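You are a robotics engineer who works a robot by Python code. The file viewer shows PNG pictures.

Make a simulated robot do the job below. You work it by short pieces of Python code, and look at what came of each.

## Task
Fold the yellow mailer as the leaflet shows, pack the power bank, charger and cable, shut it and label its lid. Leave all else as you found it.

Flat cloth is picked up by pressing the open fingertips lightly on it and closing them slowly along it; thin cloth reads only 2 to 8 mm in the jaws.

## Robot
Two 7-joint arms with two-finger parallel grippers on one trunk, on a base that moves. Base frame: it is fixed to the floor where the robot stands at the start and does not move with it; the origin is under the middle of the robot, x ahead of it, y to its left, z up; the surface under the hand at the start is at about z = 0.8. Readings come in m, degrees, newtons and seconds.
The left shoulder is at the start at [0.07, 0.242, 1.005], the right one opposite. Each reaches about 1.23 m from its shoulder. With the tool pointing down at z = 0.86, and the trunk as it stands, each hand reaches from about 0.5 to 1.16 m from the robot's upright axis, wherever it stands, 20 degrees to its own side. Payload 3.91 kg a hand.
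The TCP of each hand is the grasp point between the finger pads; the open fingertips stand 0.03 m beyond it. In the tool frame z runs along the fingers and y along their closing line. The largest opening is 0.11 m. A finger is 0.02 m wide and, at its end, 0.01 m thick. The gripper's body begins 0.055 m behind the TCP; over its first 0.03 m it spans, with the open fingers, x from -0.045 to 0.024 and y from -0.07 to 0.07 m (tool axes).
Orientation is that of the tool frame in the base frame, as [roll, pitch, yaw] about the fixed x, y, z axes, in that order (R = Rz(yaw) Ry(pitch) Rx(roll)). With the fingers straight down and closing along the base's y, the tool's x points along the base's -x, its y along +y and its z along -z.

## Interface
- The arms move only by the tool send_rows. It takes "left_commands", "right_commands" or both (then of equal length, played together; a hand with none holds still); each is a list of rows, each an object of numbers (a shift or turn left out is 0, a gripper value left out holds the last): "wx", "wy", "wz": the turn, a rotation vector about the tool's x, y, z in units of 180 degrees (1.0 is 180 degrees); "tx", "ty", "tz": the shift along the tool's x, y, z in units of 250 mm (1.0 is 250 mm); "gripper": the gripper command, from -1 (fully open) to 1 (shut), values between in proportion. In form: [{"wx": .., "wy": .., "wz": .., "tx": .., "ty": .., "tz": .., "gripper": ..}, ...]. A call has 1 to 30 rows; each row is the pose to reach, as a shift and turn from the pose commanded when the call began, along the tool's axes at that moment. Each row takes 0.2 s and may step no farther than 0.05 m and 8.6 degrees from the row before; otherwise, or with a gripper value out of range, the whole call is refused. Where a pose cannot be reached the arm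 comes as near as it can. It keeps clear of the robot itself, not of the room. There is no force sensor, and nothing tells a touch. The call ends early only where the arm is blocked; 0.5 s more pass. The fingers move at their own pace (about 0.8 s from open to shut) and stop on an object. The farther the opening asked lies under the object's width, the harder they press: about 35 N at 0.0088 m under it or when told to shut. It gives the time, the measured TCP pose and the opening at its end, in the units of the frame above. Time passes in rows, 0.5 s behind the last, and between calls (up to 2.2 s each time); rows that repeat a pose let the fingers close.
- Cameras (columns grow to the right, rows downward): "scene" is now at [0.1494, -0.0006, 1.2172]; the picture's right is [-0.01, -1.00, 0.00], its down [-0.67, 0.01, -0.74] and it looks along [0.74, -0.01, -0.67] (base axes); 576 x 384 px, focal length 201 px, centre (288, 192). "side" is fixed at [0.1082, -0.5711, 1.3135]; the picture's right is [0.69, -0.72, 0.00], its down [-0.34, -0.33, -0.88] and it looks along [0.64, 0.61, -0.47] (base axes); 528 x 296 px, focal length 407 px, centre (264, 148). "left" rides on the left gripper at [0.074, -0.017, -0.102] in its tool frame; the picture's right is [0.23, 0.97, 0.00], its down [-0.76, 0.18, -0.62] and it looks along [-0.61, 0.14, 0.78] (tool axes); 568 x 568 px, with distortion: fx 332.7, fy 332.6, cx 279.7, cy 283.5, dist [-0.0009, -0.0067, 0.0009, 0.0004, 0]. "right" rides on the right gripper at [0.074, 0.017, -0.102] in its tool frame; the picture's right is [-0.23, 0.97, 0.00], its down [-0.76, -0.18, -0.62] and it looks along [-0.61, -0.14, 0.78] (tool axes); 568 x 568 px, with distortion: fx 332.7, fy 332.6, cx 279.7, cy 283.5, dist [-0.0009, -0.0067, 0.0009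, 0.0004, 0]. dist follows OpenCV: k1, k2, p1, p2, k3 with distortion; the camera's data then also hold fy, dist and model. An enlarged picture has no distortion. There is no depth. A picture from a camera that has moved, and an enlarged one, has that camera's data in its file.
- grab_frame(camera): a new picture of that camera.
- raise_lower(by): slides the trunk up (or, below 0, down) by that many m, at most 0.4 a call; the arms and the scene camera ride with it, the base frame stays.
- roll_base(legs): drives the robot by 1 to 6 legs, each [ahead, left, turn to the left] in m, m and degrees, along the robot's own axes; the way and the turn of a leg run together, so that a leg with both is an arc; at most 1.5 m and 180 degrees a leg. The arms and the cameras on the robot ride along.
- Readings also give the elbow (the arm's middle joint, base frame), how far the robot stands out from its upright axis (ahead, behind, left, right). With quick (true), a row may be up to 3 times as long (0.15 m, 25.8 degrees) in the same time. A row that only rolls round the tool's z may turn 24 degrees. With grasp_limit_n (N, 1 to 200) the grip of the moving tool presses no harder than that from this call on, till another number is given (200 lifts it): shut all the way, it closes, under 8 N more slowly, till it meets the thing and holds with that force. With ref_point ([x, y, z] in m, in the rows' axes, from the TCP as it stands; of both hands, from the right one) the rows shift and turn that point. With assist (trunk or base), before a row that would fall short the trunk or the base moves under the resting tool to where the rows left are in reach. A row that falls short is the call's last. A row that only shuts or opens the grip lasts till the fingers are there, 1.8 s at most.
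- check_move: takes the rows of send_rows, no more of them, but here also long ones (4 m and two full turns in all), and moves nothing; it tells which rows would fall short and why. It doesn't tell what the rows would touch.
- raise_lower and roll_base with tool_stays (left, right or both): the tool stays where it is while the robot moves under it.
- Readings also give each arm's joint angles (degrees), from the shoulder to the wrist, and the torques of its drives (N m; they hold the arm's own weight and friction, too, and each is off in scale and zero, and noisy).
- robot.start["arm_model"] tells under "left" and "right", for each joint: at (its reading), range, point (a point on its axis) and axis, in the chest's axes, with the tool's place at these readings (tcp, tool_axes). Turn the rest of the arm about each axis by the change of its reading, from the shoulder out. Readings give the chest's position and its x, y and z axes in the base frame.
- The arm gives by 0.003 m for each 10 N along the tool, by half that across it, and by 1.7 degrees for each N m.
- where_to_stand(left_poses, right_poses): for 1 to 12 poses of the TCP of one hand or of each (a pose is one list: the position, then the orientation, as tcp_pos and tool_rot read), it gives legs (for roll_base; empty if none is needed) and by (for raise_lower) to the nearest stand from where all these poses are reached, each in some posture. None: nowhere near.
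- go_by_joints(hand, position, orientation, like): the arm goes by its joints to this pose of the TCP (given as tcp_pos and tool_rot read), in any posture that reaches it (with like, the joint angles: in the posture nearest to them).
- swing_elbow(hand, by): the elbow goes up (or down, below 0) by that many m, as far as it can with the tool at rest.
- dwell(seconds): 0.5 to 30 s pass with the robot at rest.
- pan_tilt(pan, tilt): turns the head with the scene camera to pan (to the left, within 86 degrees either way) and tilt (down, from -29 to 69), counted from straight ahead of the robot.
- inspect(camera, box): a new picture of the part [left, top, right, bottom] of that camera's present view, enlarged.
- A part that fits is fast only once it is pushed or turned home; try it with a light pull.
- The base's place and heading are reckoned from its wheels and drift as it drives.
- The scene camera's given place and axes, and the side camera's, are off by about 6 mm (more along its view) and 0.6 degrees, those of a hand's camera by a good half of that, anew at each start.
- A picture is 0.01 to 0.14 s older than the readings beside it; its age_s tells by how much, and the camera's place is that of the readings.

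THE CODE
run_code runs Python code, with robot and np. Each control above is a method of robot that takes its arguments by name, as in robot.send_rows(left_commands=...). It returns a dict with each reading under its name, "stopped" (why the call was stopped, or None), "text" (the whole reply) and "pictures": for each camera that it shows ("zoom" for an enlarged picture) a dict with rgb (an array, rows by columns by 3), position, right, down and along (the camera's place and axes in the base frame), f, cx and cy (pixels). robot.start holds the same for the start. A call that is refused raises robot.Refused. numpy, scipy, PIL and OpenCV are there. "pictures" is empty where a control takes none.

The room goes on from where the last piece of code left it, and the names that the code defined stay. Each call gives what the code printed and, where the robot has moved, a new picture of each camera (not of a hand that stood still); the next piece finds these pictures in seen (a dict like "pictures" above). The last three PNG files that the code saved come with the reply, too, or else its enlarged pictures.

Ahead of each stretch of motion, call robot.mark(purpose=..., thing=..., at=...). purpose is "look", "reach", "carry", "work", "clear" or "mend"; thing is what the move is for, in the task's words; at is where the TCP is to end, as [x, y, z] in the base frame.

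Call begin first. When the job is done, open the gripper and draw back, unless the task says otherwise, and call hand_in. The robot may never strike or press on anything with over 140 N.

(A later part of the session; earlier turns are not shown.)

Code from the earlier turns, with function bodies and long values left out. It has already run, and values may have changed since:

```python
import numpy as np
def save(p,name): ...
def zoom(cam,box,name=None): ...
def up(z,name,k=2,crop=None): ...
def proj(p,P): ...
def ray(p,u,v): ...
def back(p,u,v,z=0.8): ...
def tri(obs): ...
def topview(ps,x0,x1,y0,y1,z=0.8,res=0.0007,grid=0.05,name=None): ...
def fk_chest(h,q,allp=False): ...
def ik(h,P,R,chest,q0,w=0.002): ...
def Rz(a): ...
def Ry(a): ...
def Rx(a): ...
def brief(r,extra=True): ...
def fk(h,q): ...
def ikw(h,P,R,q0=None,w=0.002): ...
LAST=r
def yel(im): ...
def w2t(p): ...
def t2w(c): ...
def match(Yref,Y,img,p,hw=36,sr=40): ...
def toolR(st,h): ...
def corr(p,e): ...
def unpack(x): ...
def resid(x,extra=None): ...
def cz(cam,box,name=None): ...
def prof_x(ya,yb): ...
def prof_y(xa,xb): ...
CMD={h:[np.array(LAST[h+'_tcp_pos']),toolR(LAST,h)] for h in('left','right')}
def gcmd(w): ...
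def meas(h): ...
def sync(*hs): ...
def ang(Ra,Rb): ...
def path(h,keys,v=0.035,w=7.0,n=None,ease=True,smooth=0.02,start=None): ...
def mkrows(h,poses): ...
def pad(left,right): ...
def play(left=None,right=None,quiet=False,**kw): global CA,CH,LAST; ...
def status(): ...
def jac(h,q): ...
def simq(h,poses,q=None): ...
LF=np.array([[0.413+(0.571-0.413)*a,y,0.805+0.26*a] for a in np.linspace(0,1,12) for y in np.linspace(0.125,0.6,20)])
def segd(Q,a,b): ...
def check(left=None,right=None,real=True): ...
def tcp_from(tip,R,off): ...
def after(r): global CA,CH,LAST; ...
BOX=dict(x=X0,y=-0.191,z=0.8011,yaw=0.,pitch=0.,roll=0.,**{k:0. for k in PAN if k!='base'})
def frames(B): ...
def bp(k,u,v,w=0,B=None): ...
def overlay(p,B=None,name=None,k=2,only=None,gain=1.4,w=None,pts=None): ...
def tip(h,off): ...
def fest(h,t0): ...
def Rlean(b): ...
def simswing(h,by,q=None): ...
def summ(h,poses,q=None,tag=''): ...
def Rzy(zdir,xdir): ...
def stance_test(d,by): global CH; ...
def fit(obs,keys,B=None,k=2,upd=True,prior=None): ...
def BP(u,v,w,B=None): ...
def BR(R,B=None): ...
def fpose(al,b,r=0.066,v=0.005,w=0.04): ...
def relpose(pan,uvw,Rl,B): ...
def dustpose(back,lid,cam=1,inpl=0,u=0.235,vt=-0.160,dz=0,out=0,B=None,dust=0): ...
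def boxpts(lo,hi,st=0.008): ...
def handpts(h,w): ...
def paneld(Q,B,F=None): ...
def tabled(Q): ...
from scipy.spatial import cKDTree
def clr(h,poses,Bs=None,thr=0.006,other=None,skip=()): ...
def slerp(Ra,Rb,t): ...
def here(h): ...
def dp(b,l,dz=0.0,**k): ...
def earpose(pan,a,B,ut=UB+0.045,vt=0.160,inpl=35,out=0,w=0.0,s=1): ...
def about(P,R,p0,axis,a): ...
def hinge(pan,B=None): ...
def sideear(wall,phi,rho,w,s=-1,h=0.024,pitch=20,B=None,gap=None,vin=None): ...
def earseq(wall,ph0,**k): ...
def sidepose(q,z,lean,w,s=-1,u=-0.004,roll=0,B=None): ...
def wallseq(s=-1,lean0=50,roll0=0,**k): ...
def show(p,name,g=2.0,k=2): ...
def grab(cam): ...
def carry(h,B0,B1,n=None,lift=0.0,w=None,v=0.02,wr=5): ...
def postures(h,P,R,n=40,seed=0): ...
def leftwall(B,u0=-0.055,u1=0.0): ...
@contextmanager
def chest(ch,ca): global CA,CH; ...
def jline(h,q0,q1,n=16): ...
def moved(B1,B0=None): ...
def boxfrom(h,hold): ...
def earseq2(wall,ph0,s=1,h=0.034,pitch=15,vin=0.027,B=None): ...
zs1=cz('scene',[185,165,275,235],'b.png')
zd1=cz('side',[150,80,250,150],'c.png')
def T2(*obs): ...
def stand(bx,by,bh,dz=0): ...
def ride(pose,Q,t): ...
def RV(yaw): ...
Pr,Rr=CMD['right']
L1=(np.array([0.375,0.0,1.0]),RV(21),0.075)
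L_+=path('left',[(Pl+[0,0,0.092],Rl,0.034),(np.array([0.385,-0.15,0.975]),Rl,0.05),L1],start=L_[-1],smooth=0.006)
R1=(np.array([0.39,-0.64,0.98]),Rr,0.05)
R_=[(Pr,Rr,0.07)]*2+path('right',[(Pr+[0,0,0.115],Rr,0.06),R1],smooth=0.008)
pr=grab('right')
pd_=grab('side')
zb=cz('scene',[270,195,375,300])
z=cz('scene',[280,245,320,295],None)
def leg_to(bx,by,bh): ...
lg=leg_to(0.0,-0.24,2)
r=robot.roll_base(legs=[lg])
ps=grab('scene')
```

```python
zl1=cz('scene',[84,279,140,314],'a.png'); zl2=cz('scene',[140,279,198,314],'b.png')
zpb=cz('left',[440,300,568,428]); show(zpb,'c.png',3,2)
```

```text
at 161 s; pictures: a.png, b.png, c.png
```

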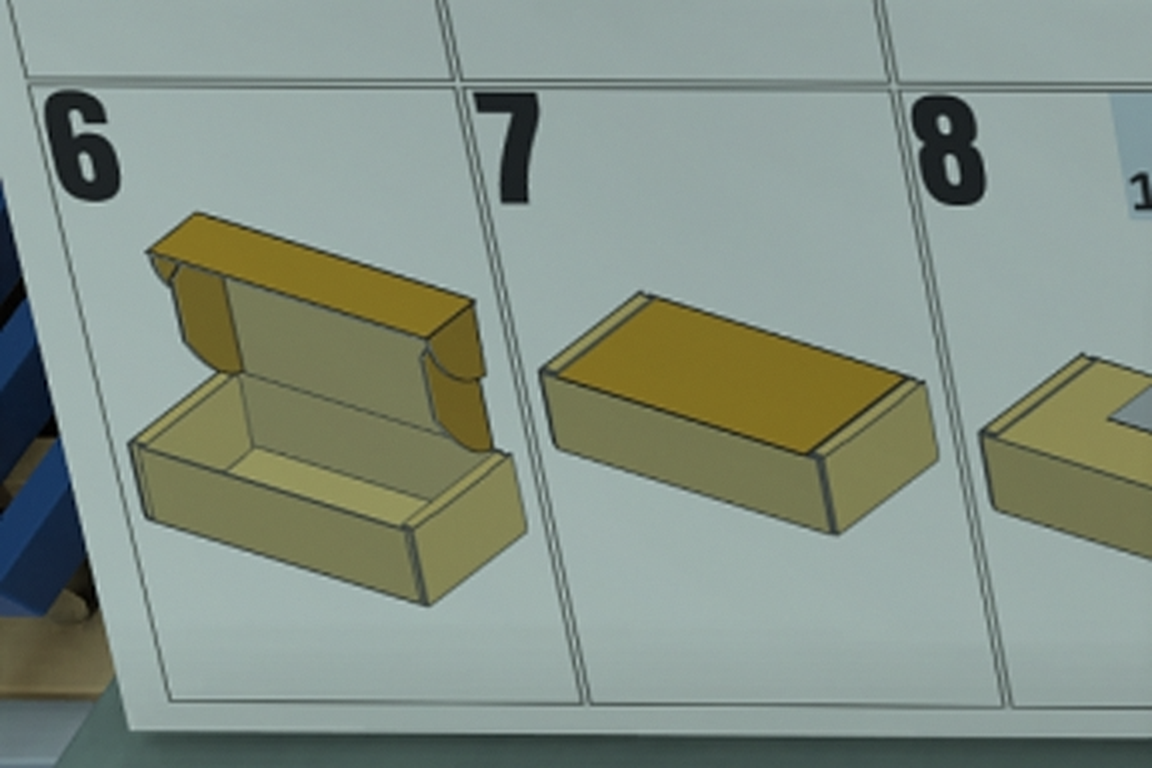

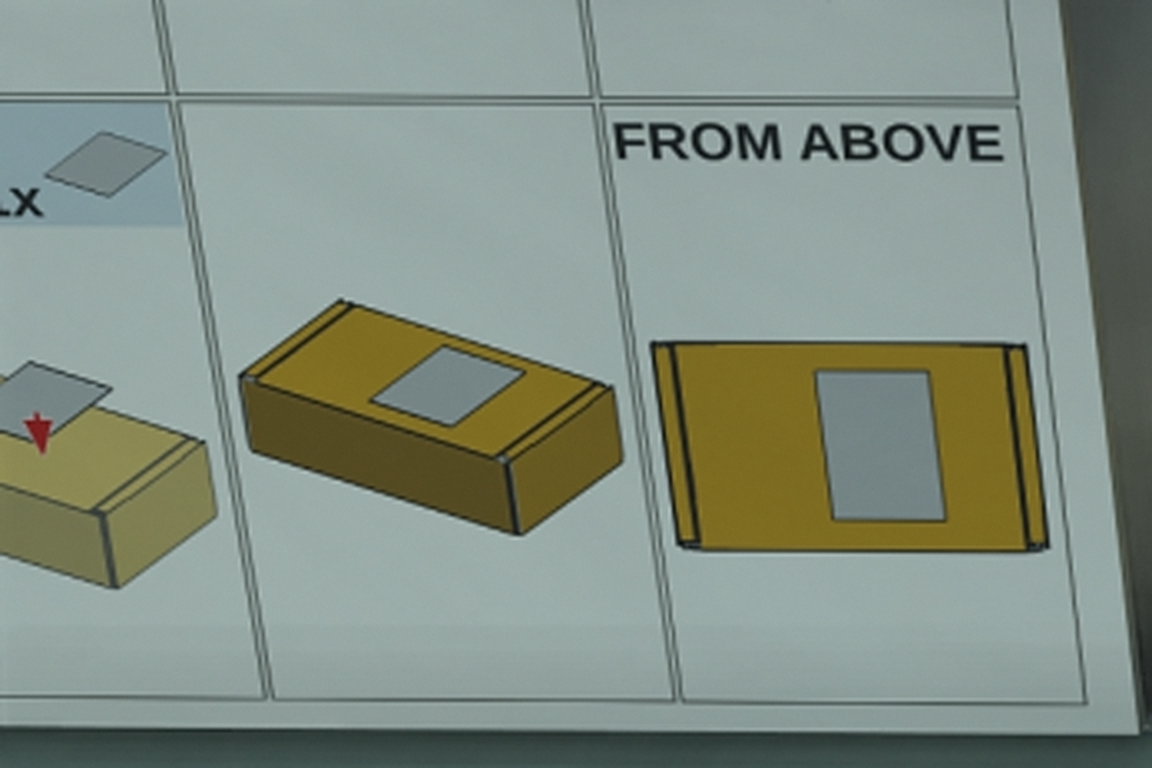

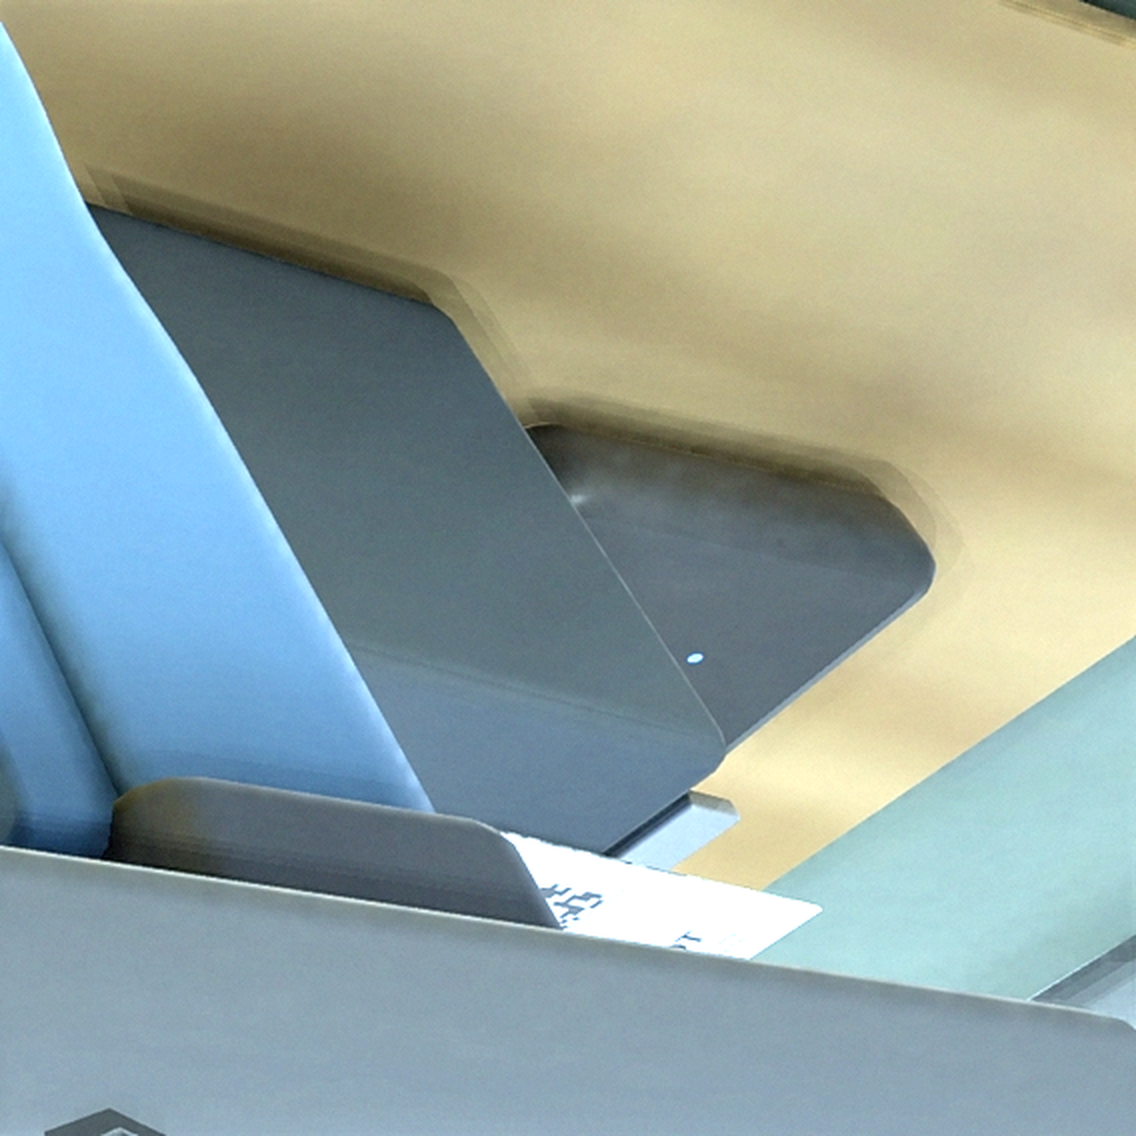

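```python
for px in ((545,425),(880,495),(935,572),(728,752)): print(np.round(back(zpb,px[0]/2,px[1]/2,0.808 if px[1]<500 else 0.82),4))
print('label',np.round(back(zpb,822/2,908/2,0.884),4))
def lfclr(h,rows):
    t=cKDTree(LF); return round(min(t.query(np.vstack(list(handpts(h,w).values()))@R.T+P)[0].min() for P,R,w in rows),3)
A=(np.array([0.838,0.386,0.955]),RV(5),0.082)
L_=path('left',[(np.array([0.745,0.10,1.0]),RV(6),0.08),A],v=0.04,smooth=0.03)
summ('left',L_); print(lfclr('left',L_))
robot.mark(purpose='reach',thing='power bank',at=[0.836,0.386,0.839])
play(L_)
pl=grab('left'); show(pl,'a.png',2.0,2)
```

```text
[0.7399 0.3527 0.808 ]
[0.7354 0.4106 0.808 ]
[0.7373 0.4135 0.82  ]
[0.7826 0.4188 0.82  ]
label [0.7444 0.3517 0.884 ]
 left 14 end [ 70.  53. -95.  64.  88. -67.  14.] margin [ 97.  76.  48.  28.  76.  42. 101.] err 0.0 elb [0.38 0.42 1.34] leaf 0.047 maxstep 5.0
0.051
left P [0.8363 0.3859 0.9543] err mm [-1.7 -0.1 -0.7] rot err [ 0.1 -0.1  0.2] w 0.0819 q [70.6, 54.8, -94.3, 65.9, 87.5, -66.6, 15.8] elb [0.3679, 0.434, 1.3455]
right P [ 0.4488 -0.62    0.9796] err mm [ 0.7 -0.8  0.2] rot err [-0.1 -0.   0. ] w 0.0499 q [7.5, 75.1, -41.7, 132.8, -124.7, 77.0, -130.4] elb [0.1404, -0.9986, 1.3039]
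t 165.8 chest [0.0079, -0.2414, 1.4632]
at 166 s; pictures: scene, left, side, a.png
```

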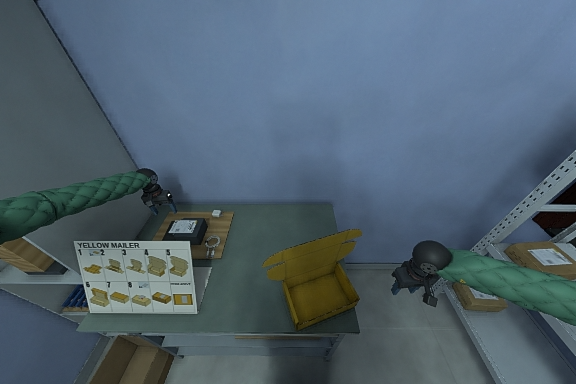

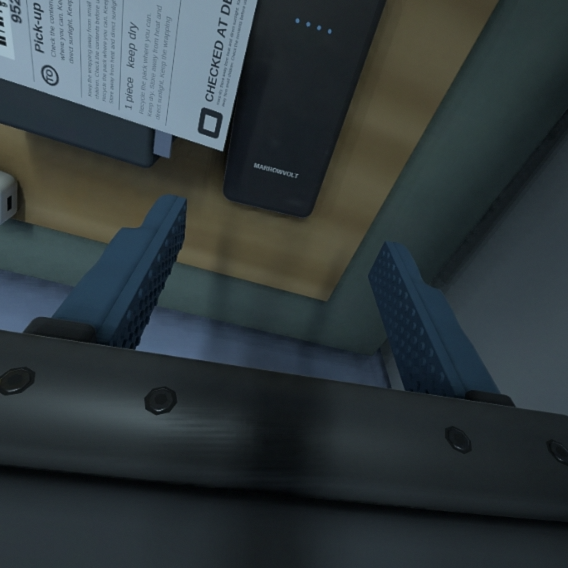

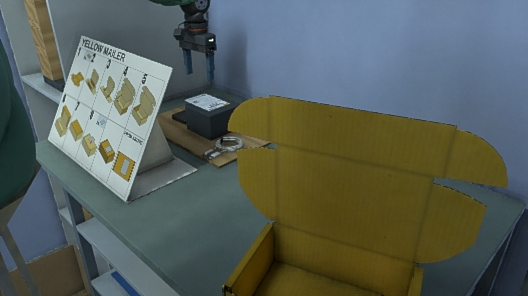

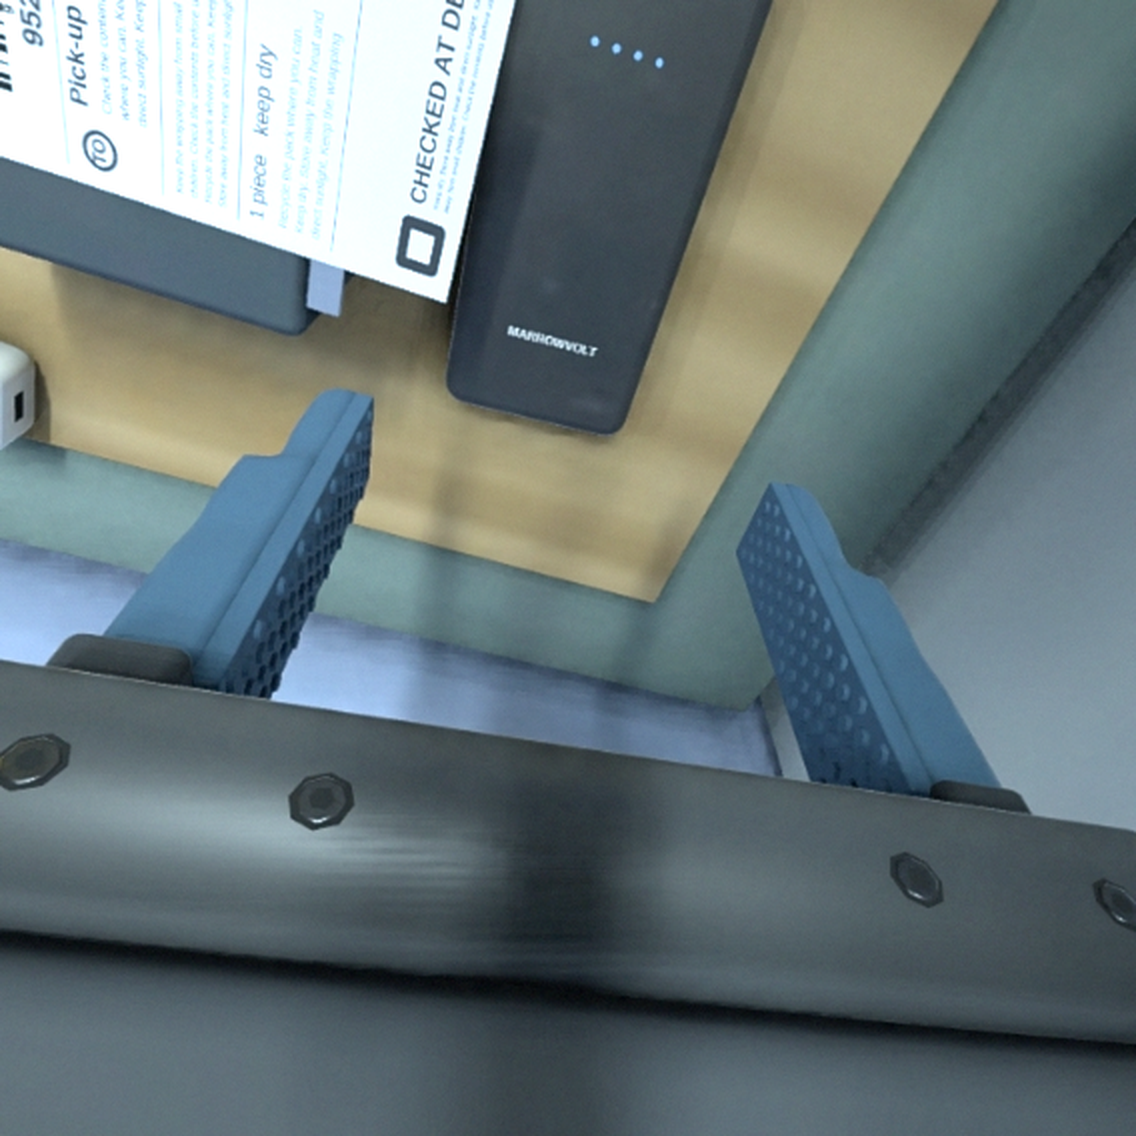

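```python
print('LED',T2((pl,659,62),(zpb,695,658)))
print('label BL',T2((pl,446,303),(zs1,411,220),(zd1,572,116)))
print('board BL',T2((pl,656,602),(zs1,378,156)))
for n,px,z in (('R edge',(448,370),.818),('R edge',(456,300),.818),('L edge',(772,0),.818),('L edge',(634,395),.818),('rear',(470,403),.820),('rear',(600,432),.820),('lab',(446,303),.883),('lab',(516,0),.883),('lab',(0,156),.884),('bar',(338,316),.883),('blk',(303,333),.881),('blk',(0,246),.881)):
    print(n,np.round(back(pl,px[0]/2,px[1]/2,z),4))
```

```text
LED (array([0.7619, 0.3889, 0.8246]), [0.0004, 0.0004])
label BL (array([0.8199, 0.353 , 0.8827]), [0.0029, 0.0021, 0.0009])
board BL (array([0.9537, 0.4758, 0.8053]), [0.0029, 0.0029])
R edge [0.8678 0.353  0.818 ]
R edge [0.8428 0.3502 0.818 ]
L edge [0.7407 0.4125 0.818 ]
L edge [0.8553 0.4203 0.818 ]
rear [0.8767 0.3635 0.82  ]
rear [0.8725 0.4133 0.82  ]
lab [0.8225 0.3515 0.883 ]
lab [0.7629 0.3522 0.883 ]
lab [0.8224 0.2541 0.884 ]
bar [0.834  0.3268 0.883 ]
blk [0.842  0.3184 0.881 ]
blk [0.8437 0.2488 0.881 ]
at 166 s; pictures: none, as the robot has not moved
```

```python
Rg=RV(4)
G=np.array([0.8415,0.3855,0.8395])
L_=path('left',[(np.array([0.843,0.3875,0.925]),Rg,0.078),(np.array([0.8425,0.3875,0.8400]),Rg,0.078)],v=0.025,smooth=0)
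L_+=[(G,Rg,0.070),(G,Rg,0.054),(G,Rg,0.05),(G,Rg,0.05)]
play(L_)
pl=grab('left'); show(pl,'a.png',2.0,2); z=cz('side',[160,70,250,150],'b.png')
```

```text
left P [0.8406 0.3865 0.8401] err mm [-0.9  1.   0.6] rot err [-0.  -0.   0.3] w 0.0673 q [63.0, 47.5, -93.2, 53.3, 89.0, -60.0, 9.0] elb [0.3946, 0.3838, 1.2858]
right P [ 0.4489 -0.6202  0.9795] err mm [ 0.8 -1.   0.1] rot err [-0.1 -0.   0. ] w 0.0499 q [7.5, 75.1, -41.7, 132.8, -124.8, 77.0, -130.4] elb [0.1376, -0.9955, 1.3044]
t 168.9 chest [0.0077, -0.2424, 1.4619]
at 169 s; pictures: scene, left, side, a.png, b.png
```

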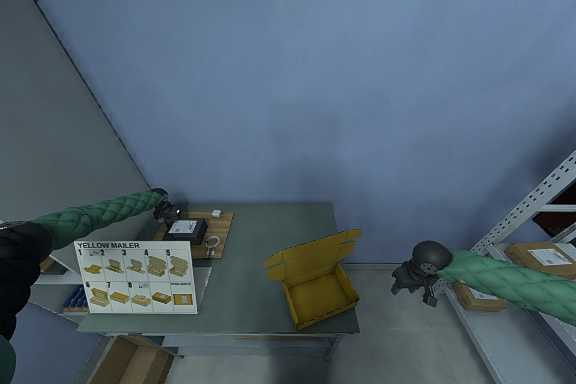

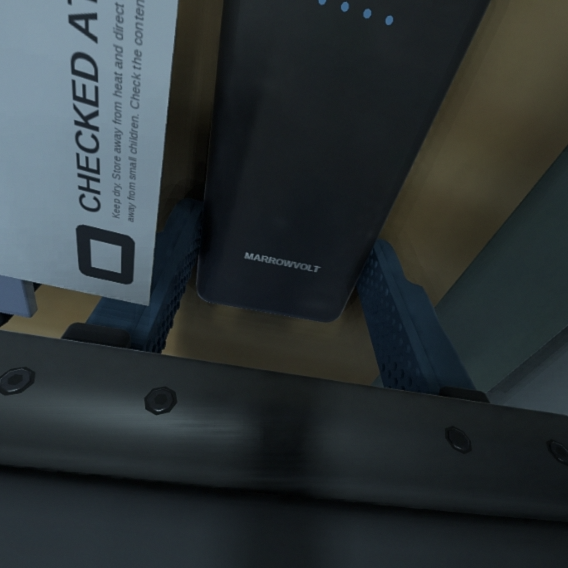

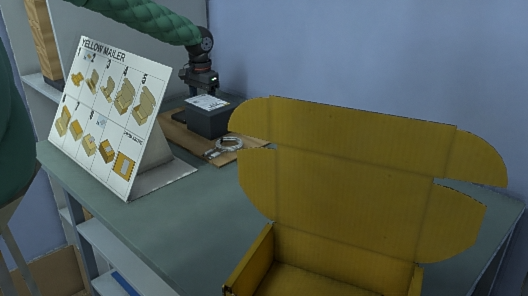

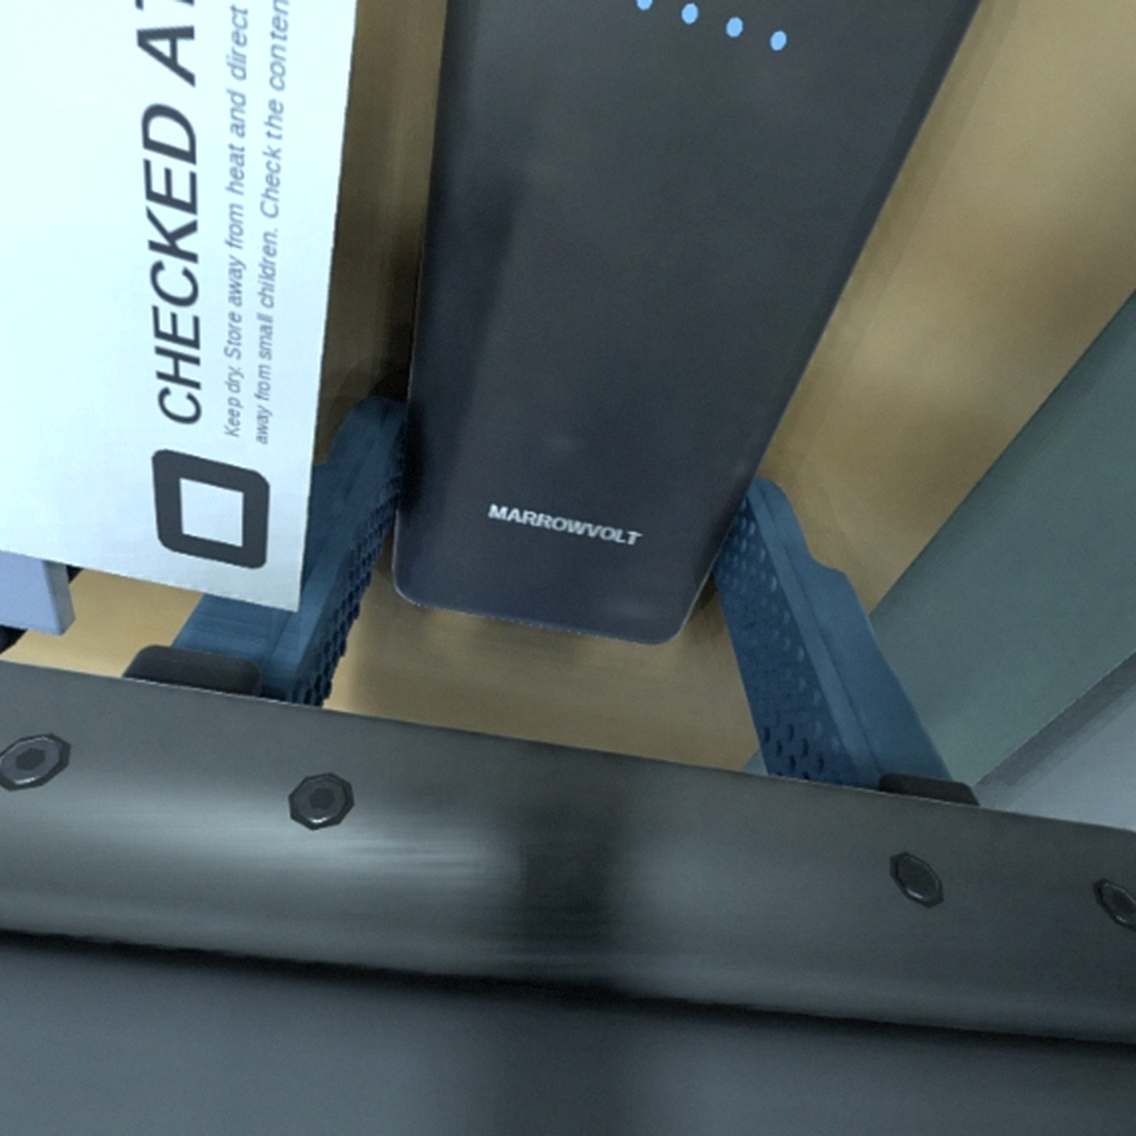

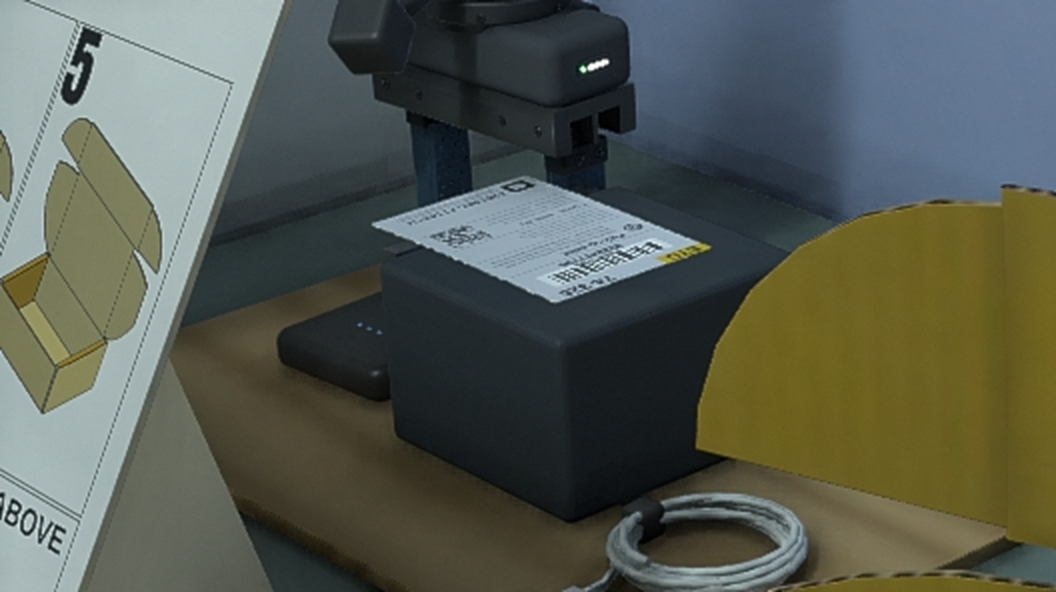

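```python
pl_pb=pl
print('rear',[np.round(back(pl,u/2,v/2,0.823),4) for u,v in ((425,606),(655,644))],'LED',np.round(back(pl,778/2,40/2,0.8246),4),'label',np.round(back(pl,299/2,611/2,0.883),4))
zb=cz('scene',[255,220,375,340]); overlay(zb,name='a.png',gain=1.8); pr=grab('right'); overlay(pr,name='b.png',gain=2.0)
```

```text
rear [array([0.8753, 0.3637, 0.823 ]), array([0.8707, 0.418 , 0.823 ])] LED [0.7614 0.3904 0.8246] label [0.8234 0.3512 0.883 ]
at 169 s; pictures: a.png, b.png
```

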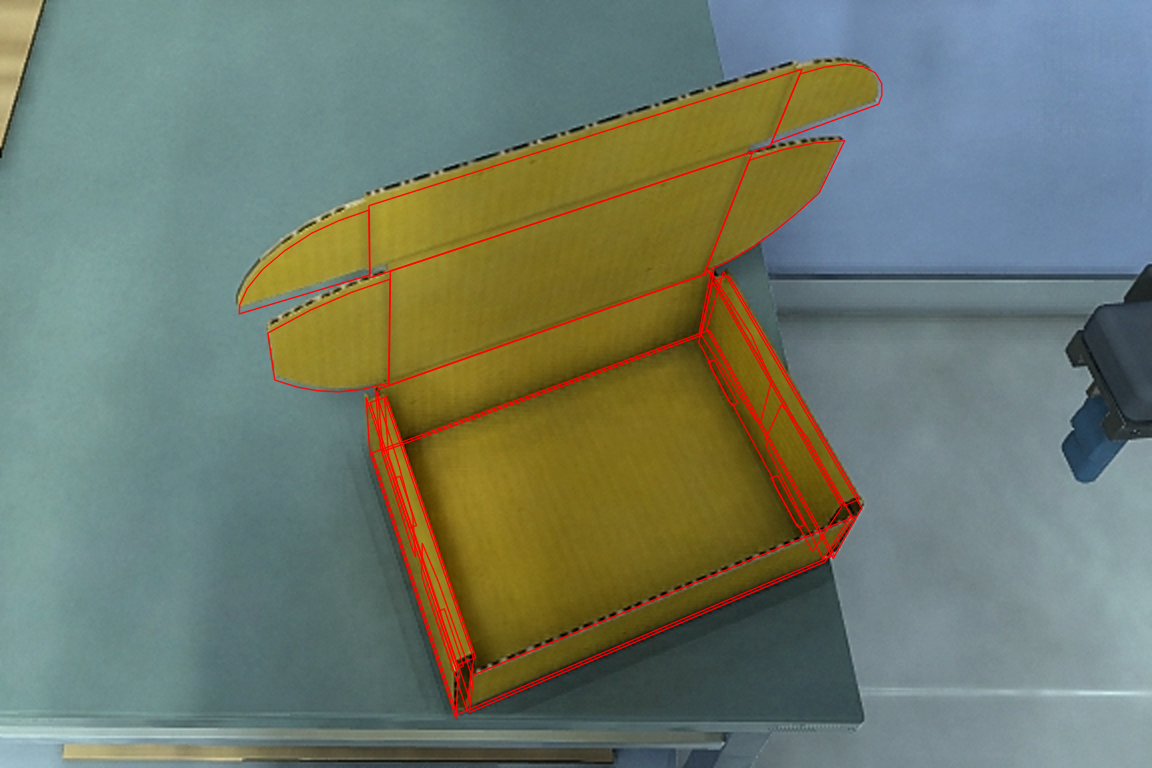

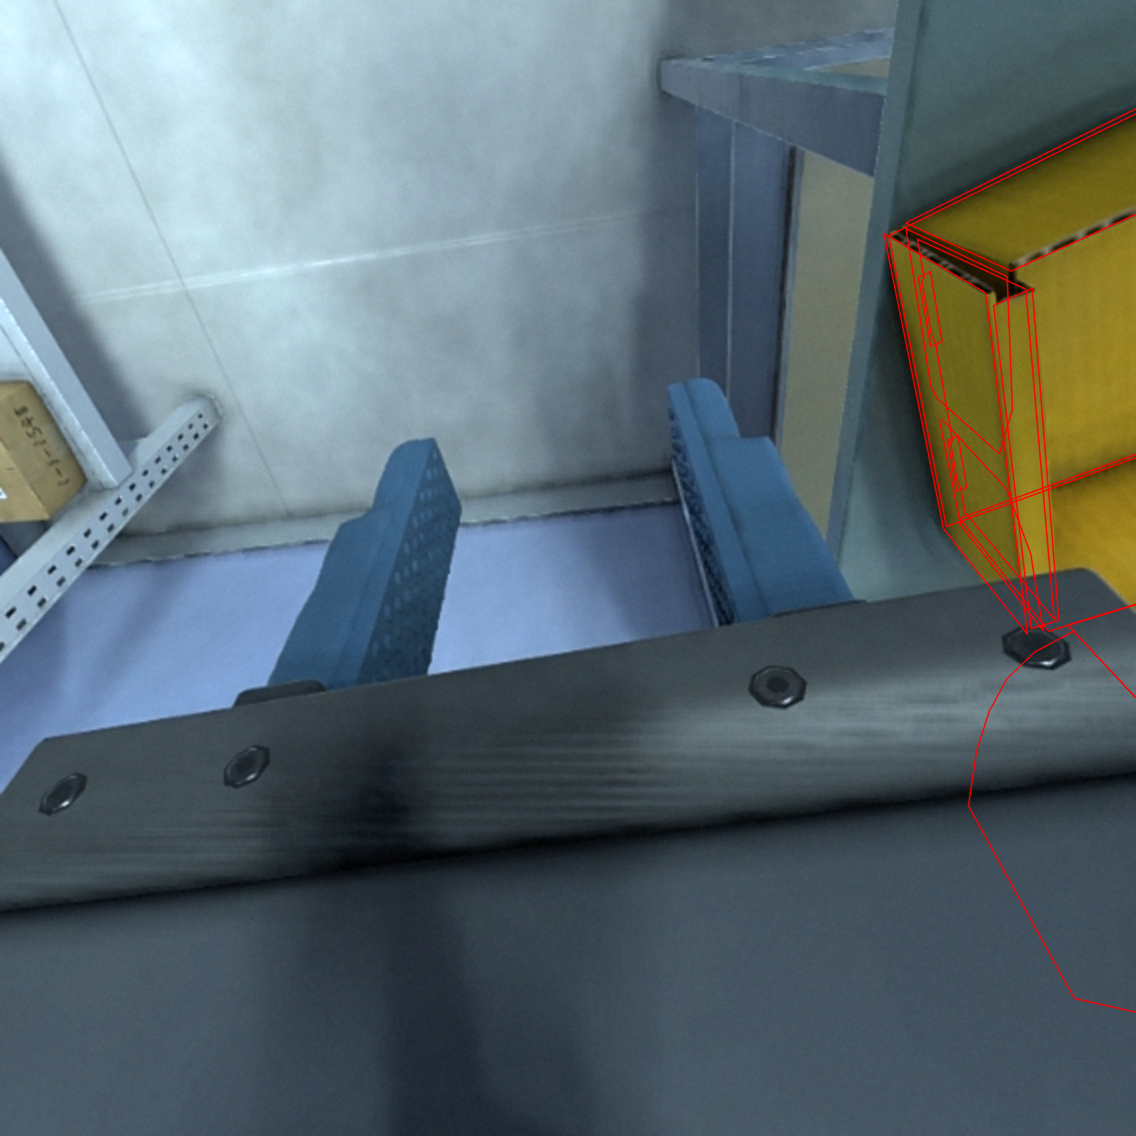

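```python
BOX['lid']=7.6
OBST={'block':boxpts([0.722,0.21,0.80],[0.842,0.327,0.884],0.006),'label':boxpts([0.742,0.235,0.882],[0.823,0.354,0.885],0.004),'leaflet':LF}
def oclr(rows,obj=None,h='left',B=None,names=None):
    B=B or BOX; F=frames(B); best={}; trees={k:cKDTree(v) for k,v in OBST.items() if names is None or k in names}
    for i,(P,R,w) in enumerate(rows):
        parts={'hand':np.vstack(list(handpts(h,w).values()))}
        if obj is not None: parts['obj']=obj
        for pn,pts in parts.items():
            Q=pts@R.T+P; d=paneld(Q,B,F); d.update({k:t.query(Q)[0].min() for k,t in trees.items()})
            for k,v in d.items():
                if v<best.get((pn,k),(9,))[0]: best[(pn,k)]=(v,i)
    print('; '.join('%s:%s %.0f@%d'%(a,b,v*1000,i) for (a,b),(v,i) in sorted(best.items(),key=lambda x:x[1][0]) if v<0.035))
def armclr(h,rows,q=None,B=None):
    B=B or BOX; F=frames(B); best={}
    for i,(q_,e) in enumerate(simq(h,rows,q)):
        p,R,pts=fk(h,q_); S=np.vstack([np.linspace(pts[3],pts[5],14)]); d=paneld(S,B,F)
        for k,v in d.items():
            if v<best.get(k,(9,))[0]: best[k]=(v,i)
    print('forearm','; '.join('%s %.0f@%d'%(k,(v-0.052)*1000,i) for k,(v,i) in sorted(best.items(),key=lambda x:x[1][0]) if v<0.10))
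PB=boxpts([-0.033,-0.0337,0.015],[0.103,0.0337,0.034],0.005)
yb=BOX['yaw']; w=0.05
keys=[(G+[0.001,0.004,0.012],Rg,w,0.012),(G+[0.002,0.022,0.040],Rg,w,0.022),(G+[0,0.020,0.105],RV(0),w),(np.array([0.80,0.20,0.965]),RV(-25),w),(np.array([0.66,-0.01,0.965]),RV(-60),w),(np.array([0.43,-0.04,0.96]),RV(-95),w),(BP(-0.085,0.10,0.145),RV(-125),w),(BP(-0.055,-0.02,0.138),RV(yb-175),w),(BP(-0.038,-0.052,0.128),RV(yb-180),w)]
L_=path('left',keys,v=0.042,w=8,smooth=0.008); summ('left',L_); oclr(L_,PB); armclr('left',L_)
dn=[(BP(-0.035,-0.053,z),RV(yb-180),w) for z in (0.11,0.09,0.07,0.05,0.036)]; oclr(dn,PB); clr('left',L_+dn,thr=0,other=[(CMD['right'][0],CMD['right'][1],0.05)])
```

```text
left 33 end [  72.    7. -113.  109.   64.  -73.  -53.] margin [ 98.  30.  34.  11.  74.  35. 119.] err 0.0 elb [0.57 0.05 1.28] leaf 0.052 maxstep 9.0
hand:tuck 4@32; hand:lid 5@32; obj:label 8@3; hand:wingL 9@22; hand:label 11@0; obj:lid 14@32; hand:block 17@0; obj:front 18@32; obj:block 20@0; hand:dustL 21@23; obj:back 23@32; obj:dustR 27@32; obj:brgL 29@28; obj:innL 29@28; obj:outL 29@28; hand:front 30@30; obj:brgR 31@32; obj:innR 31@32; hand:brgR 32@32; hand:innR 32@32; obj:bearL 33@27; obj:dustL 33@25; obj:fearL 33@27
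forearm tuck 8@32; wingL 21@30
obj:base 1@4; hand:tuck 2@0; hand:lid 3@0; hand:base 5@4; obj:front 8@4; obj:back 8@4; hand:brgR 12@4; hand:innR 12@4; obj:lid 12@0; hand:outR 15@4; hand:fearR 15@4; hand:front 23@4; obj:dustR 26@0; obj:innR 26@4; obj:brgR 26@0; obj:fearR 30@4; obj:bearR 30@4; hand:bearR 30@4
at 169 s; pictures: none, as the robot has not moved
```

```python
qA=simq('left',L_)[-1][0]
def nextpicks(q,s0):
    ch=[(BP(-0.045,-0.053,0.13),RV(yb-175),0.06),(BP(-0.085,0.10,0.145),RV(-135),0.06),(np.array([0.43,-0.04,0.96]),RV(-110),0.06),(np.array([0.72,0.0,0.96]),RV(-98),0.06),(np.array([0.918,0.18,0.93]),RV(-98),0.06),(np.array([0.918,0.18,0.84]),RV(-98),0.06)]
    r1=path('left',ch,start=s0); q=summ('left',r1,q,'   charger')
    r2=path('left',[(np.array([0.90,0.15,0.93]),RV(-90),0.03),(np.array([0.66,-0.01,0.95]),RV(-50),0.03),(np.array([0.42,-0.05,0.95]),RV(-20),0.03),(BP(-0.05,0.03,0.135),RV(yb),0.03),(BP(-0.03,0.012,0.04),RV(yb),0.03)],start=r1[-1]); armclr('left',r2,q); q=summ('left',r2,q,'   place')
    r3=path('left',[(BP(-0.04,0.03,0.135),RV(yb),0.03),(np.array([0.42,-0.05,0.95]),RV(10),0.03),(np.array([0.66,0.0,0.95]),RV(0),0.03),(np.array([0.735,0.13,0.90]),RV(0),0.03),(np.array([0.735,0.13,0.84]),RV(0),0.03)],start=r2[-1]); q=summ('left',r3,q,'   cable')
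for sw in (0,-0.08,-0.14,-0.2):
    q=simswing('left',sw,qA) if sw else qA; print('sw',sw); armclr('left',dn,q); q=summ('left',dn,q); nextpicks(q,dn[-1])
```

```text
sw 0
forearm tuck -42@3; wingL -39@4; lid 12@4; dustL 30@4
 left 5 end [  66.    6. -117.  101.   59.  -68.  -55.] margin [ 99.  29.  30.  37. 101.  43. 117.] err 0.0 elb [0.55 0.04 1.23] leaf 0.134 maxstep 2.0
   charger left 35 end [  69.   32. -103.   49.   92.  -60.  -81.] margin [92. 29. 31. 11. 72. 37. 91.] err 0.0 elb [0.5  0.27 1.28] leaf 0.074 maxstep 6.0
forearm wingL -23@30; tuck 1@30; dustL 8@30; lid 10@30
   place left 31 end [  51.   18. -101.  108.   47.  -82.  115.] margin [93. 41. 37. 12. 73. 27. 54.] err 0.0 elb [0.46 0.14 1.13] leaf 0.069 maxstep 9.0
   cable left 26 end [  64.   48. -100.   86.   73.  -60.   42.] margin [102.  41.  44.  13.  91.  28.  54.] err 0.0 elb [0.39 0.39 1.29] leaf 0.016 maxstep 5.0
sw -0.08
forearm wingL -47@3; tuck -33@1; lid -0@4; dustL 8@4
 left 5 end [  57.   10. -107.  101.   53.  -77.  -61.] margin [109.  33.  40.  37. 107.  34. 111.] err 0.0 elb [0.51 0.07 1.16] leaf 0.075 maxstep 2.0
   charger left 35 end [ 63.  33. -88.  49.  81. -65. -81.] margin [103.  33.  40.  11.  83.  27.  91.] err 0.0 elb [0.48 0.27 1.25] leaf 0.066 maxstep 6.0
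forearm wingL 6@30; dustL 18@30; tuck 23@30; lid 25@30
   place left 31 end [ 39.  19. -88. 108.  39. -91. 106.] margin [104.  42.  56.  12.  84.  18.  63.] err 0.0 elb [0.39 0.15 1.05] leaf 0.059 maxstep 9.0
   cable left 26 end [ 51.  48. -80.  86.  65. -69.  39.] margin [105.  42.  60.  13.  99.  18.  64.] err 0.0 elb [0.35 0.39 1.22] leaf -0.012 maxstep 4.0
sw -0.14
forearm wingL -35@4; tuck -24@0; lid -2@4; dustL 2@4
 left 5 end [ 50.  11. -99. 101.  48. -83. -67.] margin [116.  34.  48.  37. 113.  26. 105.] err 0.0 elb [0.47 0.08 1.11] leaf 0.062 maxstep 2.0
   charger left 35 end [ 57.  32. -75.  49.  71. -70. -83.] margin [110.  34.  49.  11.  93.  20.  89.] err 0.0 elb [0.46 0.27 1.21] leaf 0.043 maxstep 6.0
forearm wingL 23@22; tuck 29@23; dustL 40@30; lid 43@30
   place left 31 end [ 27.  17. -75. 108.  31. -97.  96.] margin [93. 40. 72. 12. 93. 10. 73.] err 0.0 elb [0.31 0.13 1.  ] leaf 0.042 maxstep 9.0
   cable left 26 end [ 40.  46. -63.  86.  58. -77.  34.] margin [ 94.  40.  72.  13. 105.  10.  73.] err 0.0 elb [0.32 0.37 1.17] leaf -0.037 maxstep 4.0
sw -0.2
forearm wingL -15@0; tuck -3@0; dustL 5@4; lid 11@4
 left 5 end [ 41.  12. -90. 101.  42. -89. -73.] margin [107.  35.  57.  37. 119.  19.  99.] err 0.0 elb [0.41 0.09 1.06] leaf 0.074 maxstep 2.0
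   charger left 35 end [ 52.  30. -62.  49.  61. -75. -85.] margin [ 98.  35.  58.  11. 102.  13.  87.] err 0.0 elb [0.45 0.26 1.18] leaf 0.018 maxstep 6.0
forearm wingL 23@22; tuck 29@23
   place left 31 end [  15.   12.  -62.  108.   20. -103.   84.] margin [ 81.  35.  85.  12. 103.   2.  87.] err 0.0 elb [0.22 0.09 0.95] leaf 0.021 maxstep 8.0
   cable left 26 end [ 29.  40. -44.  86.  48. -85.  28.] margin [ 77.  36.  85.  13. 115.   2.  87.] err 0.0 elb [0.28 0.33 1.1 ] leaf -0.051 maxstep 4.0
at 169 s; pictures: none, as the robot has not moved
```

```python
for sw in (0.08,0.14,0.2):
    q=simswing('left',sw); print('sw now',sw,np.round(q),np.round(fk('left',q)[2][3],2)); armclr('left',L_+dn,q); q=summ('left',L_+dn,q); nextpicks(q,dn[-1])
for sw in (0.1,0.16,0.22):
    q=simswing('left',sw,qA); print('sw at box',sw,np.round(q),np.round(fk('left',q)[2][3],2)); armclr('left',dn,q); q=summ('left',dn,q); nextpicks(q,dn[-1])
```

```text
sw now 0.08 [  79.   43. -130.   53.  116.  -47.    6.] [0.45 0.36 1.36]
forearm tuck -9@37; lid 35@37
 left 38 end [  86.  -10. -140.  101.   73.  -43.  -42.] margin [ 71.  13.   2.  11.  47.  60. 130.] err 0.0 elb [ 0.59 -0.1   1.4 ] leaf 0.075 maxstep 11.0
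   charger left 35 end [  78.   28. -130.   49.  115.  -50.  -84.] margin [68. 13.  0. 11. 49. 63. 88.] err 0.0 elb [0.53 0.24 1.34] leaf 0.074 maxstep 7.0
forearm wingL -36@30; tuck -33@30; lid 14@30; dustL 23@30
   place left 31 end [  71.   10. -123.  108.   58.  -64.  129.] margin [68. 33.  0. 12. 50. 47. 40.] err 0.0 elb [0.56 0.08 1.27] leaf 0.078 maxstep 11.0
   cable left 26 end [  85.   40. -135.   86.   89.  -42.   46.] margin [75. 33. 11. 13. 75. 47. 41.] err 0.0 elb [0.48 0.34 1.4 ] leaf 0.06 maxstep 6.0
sw now 0.14 [  84.   38. -146.   53.  133.  -42.    0.] [0.48 0.33 1.39]
forearm tuck -6@37; lid 36@37
 left 38 end [  87.  -11. -141.  101.   73.  -41.  -41.] margin [ 67.  12.   0.  11.  31.  61. 131.] err 0.0 elb [ 0.59 -0.11  1.41] leaf 0.075 maxstep 11.0
   charger left 35 end [  78.   28. -130.   49.  115.  -50.  -84.] margin [68. 12.  0. 11. 49. 64. 88.] err 0.0 elb [0.53 0.24 1.34] leaf 0.074 maxstep 7.0
forearm wingL -36@30; tuck -33@30; lid 14@30; dustL 23@30
   place left 31 end [  71.   10. -123.  108.   58.  -64.  129.] margin [68. 33.  0. 12. 50. 47. 40.] err 0.0 elb [0.56 0.08 1.27] leaf 0.078 maxstep 11.0
   cable left 26 end [  85.   40. -135.   86.   89.  -42.   46.] margin [75. 33. 11. 13. 75. 47. 41.] err 0.0 elb [0.48 0.34 1.4 ] leaf 0.06 maxstep 6.0
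sw now 0.2 [  84.   38. -146.   53.  133.  -42.    0.] [0.48 0.33 1.39]
forearm tuck -6@37; lid 36@37
 left 38 end [  87.  -11. -141.  101.   73.  -41.  -41.] margin [ 67.  12.   0.  11.  31.  61. 131.] err 0.0 elb [ 0.59 -0.11  1.41] leaf 0.075 maxstep 11.0
   charger left 35 end [  78.   28. -130.   49.  115.  -50.  -84.] margin [68. 12.  0. 11. 49. 64. 88.] err 0.0 elb [0.53 0.24 1.34] leaf 0.074 maxstep 7.0
forearm wingL -36@30; tuck -33@30; lid 14@30; dustL 23@30
   place left 31 end [  71.   10. -123.  108.   58.  -64.  129.] margin [68. 33.  0. 12. 50. 47. 40.] err 0.0 elb [0.56 0.08 1.27] leaf 0.078 maxstep 11.0
   cable left 26 end [  85.   40. -135.   86.   89.  -42.   46.] margin [75. 33. 11. 13. 75. 47. 41.] err 0.0 elb [0.48 0.34 1.4 ] leaf 0.06 maxstep 6.0
sw at box 0.1 [  83.    1. -124.  109.   70.  -60.  -47.] [ 0.6  -0.    1.38]
forearm tuck -27@4; wingL 4@4; lid 24@4
 left 5 end [  77.   -1. -129.  101.   66.  -56.  -48.] margin [ 88.  22.  18.  37.  94.  56. 124.] err 0.0 elb [ 0.58 -0.02  1.32] leaf 0.232 maxstep 2.0
   charger left 35 end [  75.   30. -120.   49.  106.  -53.  -82.] margin [77. 23. 13. 11. 58. 49. 90.] err 0.0 elb [0.52 0.26 1.32] leaf 0.074 maxstep 6.0
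forearm wingL -43@30; tuck -24@30; lid 9@30; dustL 16@30
   place left 31 end [  64.   13. -116.  108.   55.  -70.  124.] margin [77. 36. 13. 12. 59. 40. 44.] err 0.0 elb [0.53 0.11 1.22] leaf 0.078 maxstep 10.0
   cable left 26 end [  79.   44. -123.   86.   83.  -49.   45.] margin [84. 37. 22. 13. 81. 40. 45.] err 0.0 elb [0.45 0.37 1.36] leaf 0.046 maxstep 5.0
sw at box 0.16 [  90.   -4. -131.  109.   74.  -51.  -43.] [ 0.6  -0.05  1.44]
forearm tuck -18@4; lid 31@4; wingL 31@4
 left 5 end [  83.   -6. -136.  101.   70.  -48.  -44.] margin [ 81.  17.  11.  37.  90.  64. 128.] err 0.0 elb [ 0.59 -0.07  1.37] leaf 0.295 maxstep 2.0
   charger left 35 end [  78.   28. -129.   49.  114.  -50.  -84.] margin [69. 17.  2. 11. 50. 58. 88.] err 0.0 elb [0.53 0.25 1.34] leaf 0.074 maxstep 7.0
forearm wingL -36@30; tuck -33@30; lid 14@30; dustL 23@30
   place left 31 end [  71.   10. -123.  108.   58.  -64.  129.] margin [68. 33.  0. 12. 51. 47. 40.] err 0.0 elb [0.56 0.08 1.27] leaf 0.078 maxstep 11.0
   cable left 26 end [  85.   40. -135.   86.   89.  -42.   46.] margin [76. 34. 11. 13. 75. 47. 41.] err 0.0 elb [0.48 0.34 1.4 ] leaf 0.06 maxstep 6.0
sw at box 0.22 [  97.  -11. -138.  109.   79.  -41.  -40.] [ 0.59 -0.11  1.5 ]
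forearm tuck -2@4; lid 39@4
 left 5 end [  89.  -13. -143.  101.   74.  -39.  -40.] margin [ 75.  10.   4.  37.  86.  75. 132.] err 0.0 elb [ 0.59 -0.13  1.42] leaf 0.36 maxstep 2.0
   charger left 35 end [  78.   28. -130.   49.  115.  -50.  -84.] margin [68. 10.  0. 11. 49. 64. 88.] err 0.0 elb [0.53 0.24 1.34] leaf 0.074 maxstep 8.0
forearm wingL -36@30; tuck -33@30; lid 14@30; dustL 23@30
   place left 31 end [  71.   10. -123.  108.   58.  -64.  129.] margin [68. 33.  0. 12. 50. 47. 40.] err 0.0 elb [0.56 0.08 1.27] leaf 0.078 maxstep 11.0
   cable left 26 end [  85.   40. -135.   86.   89.  -42.   46.] margin [75. 33. 11. 13. 75. 47. 41.] err 0.0 elb [0.48 0.34 1.4 ] leaf 0.06 maxstep 6.0
at 169 s; pictures: none, as the robot has not moved
```

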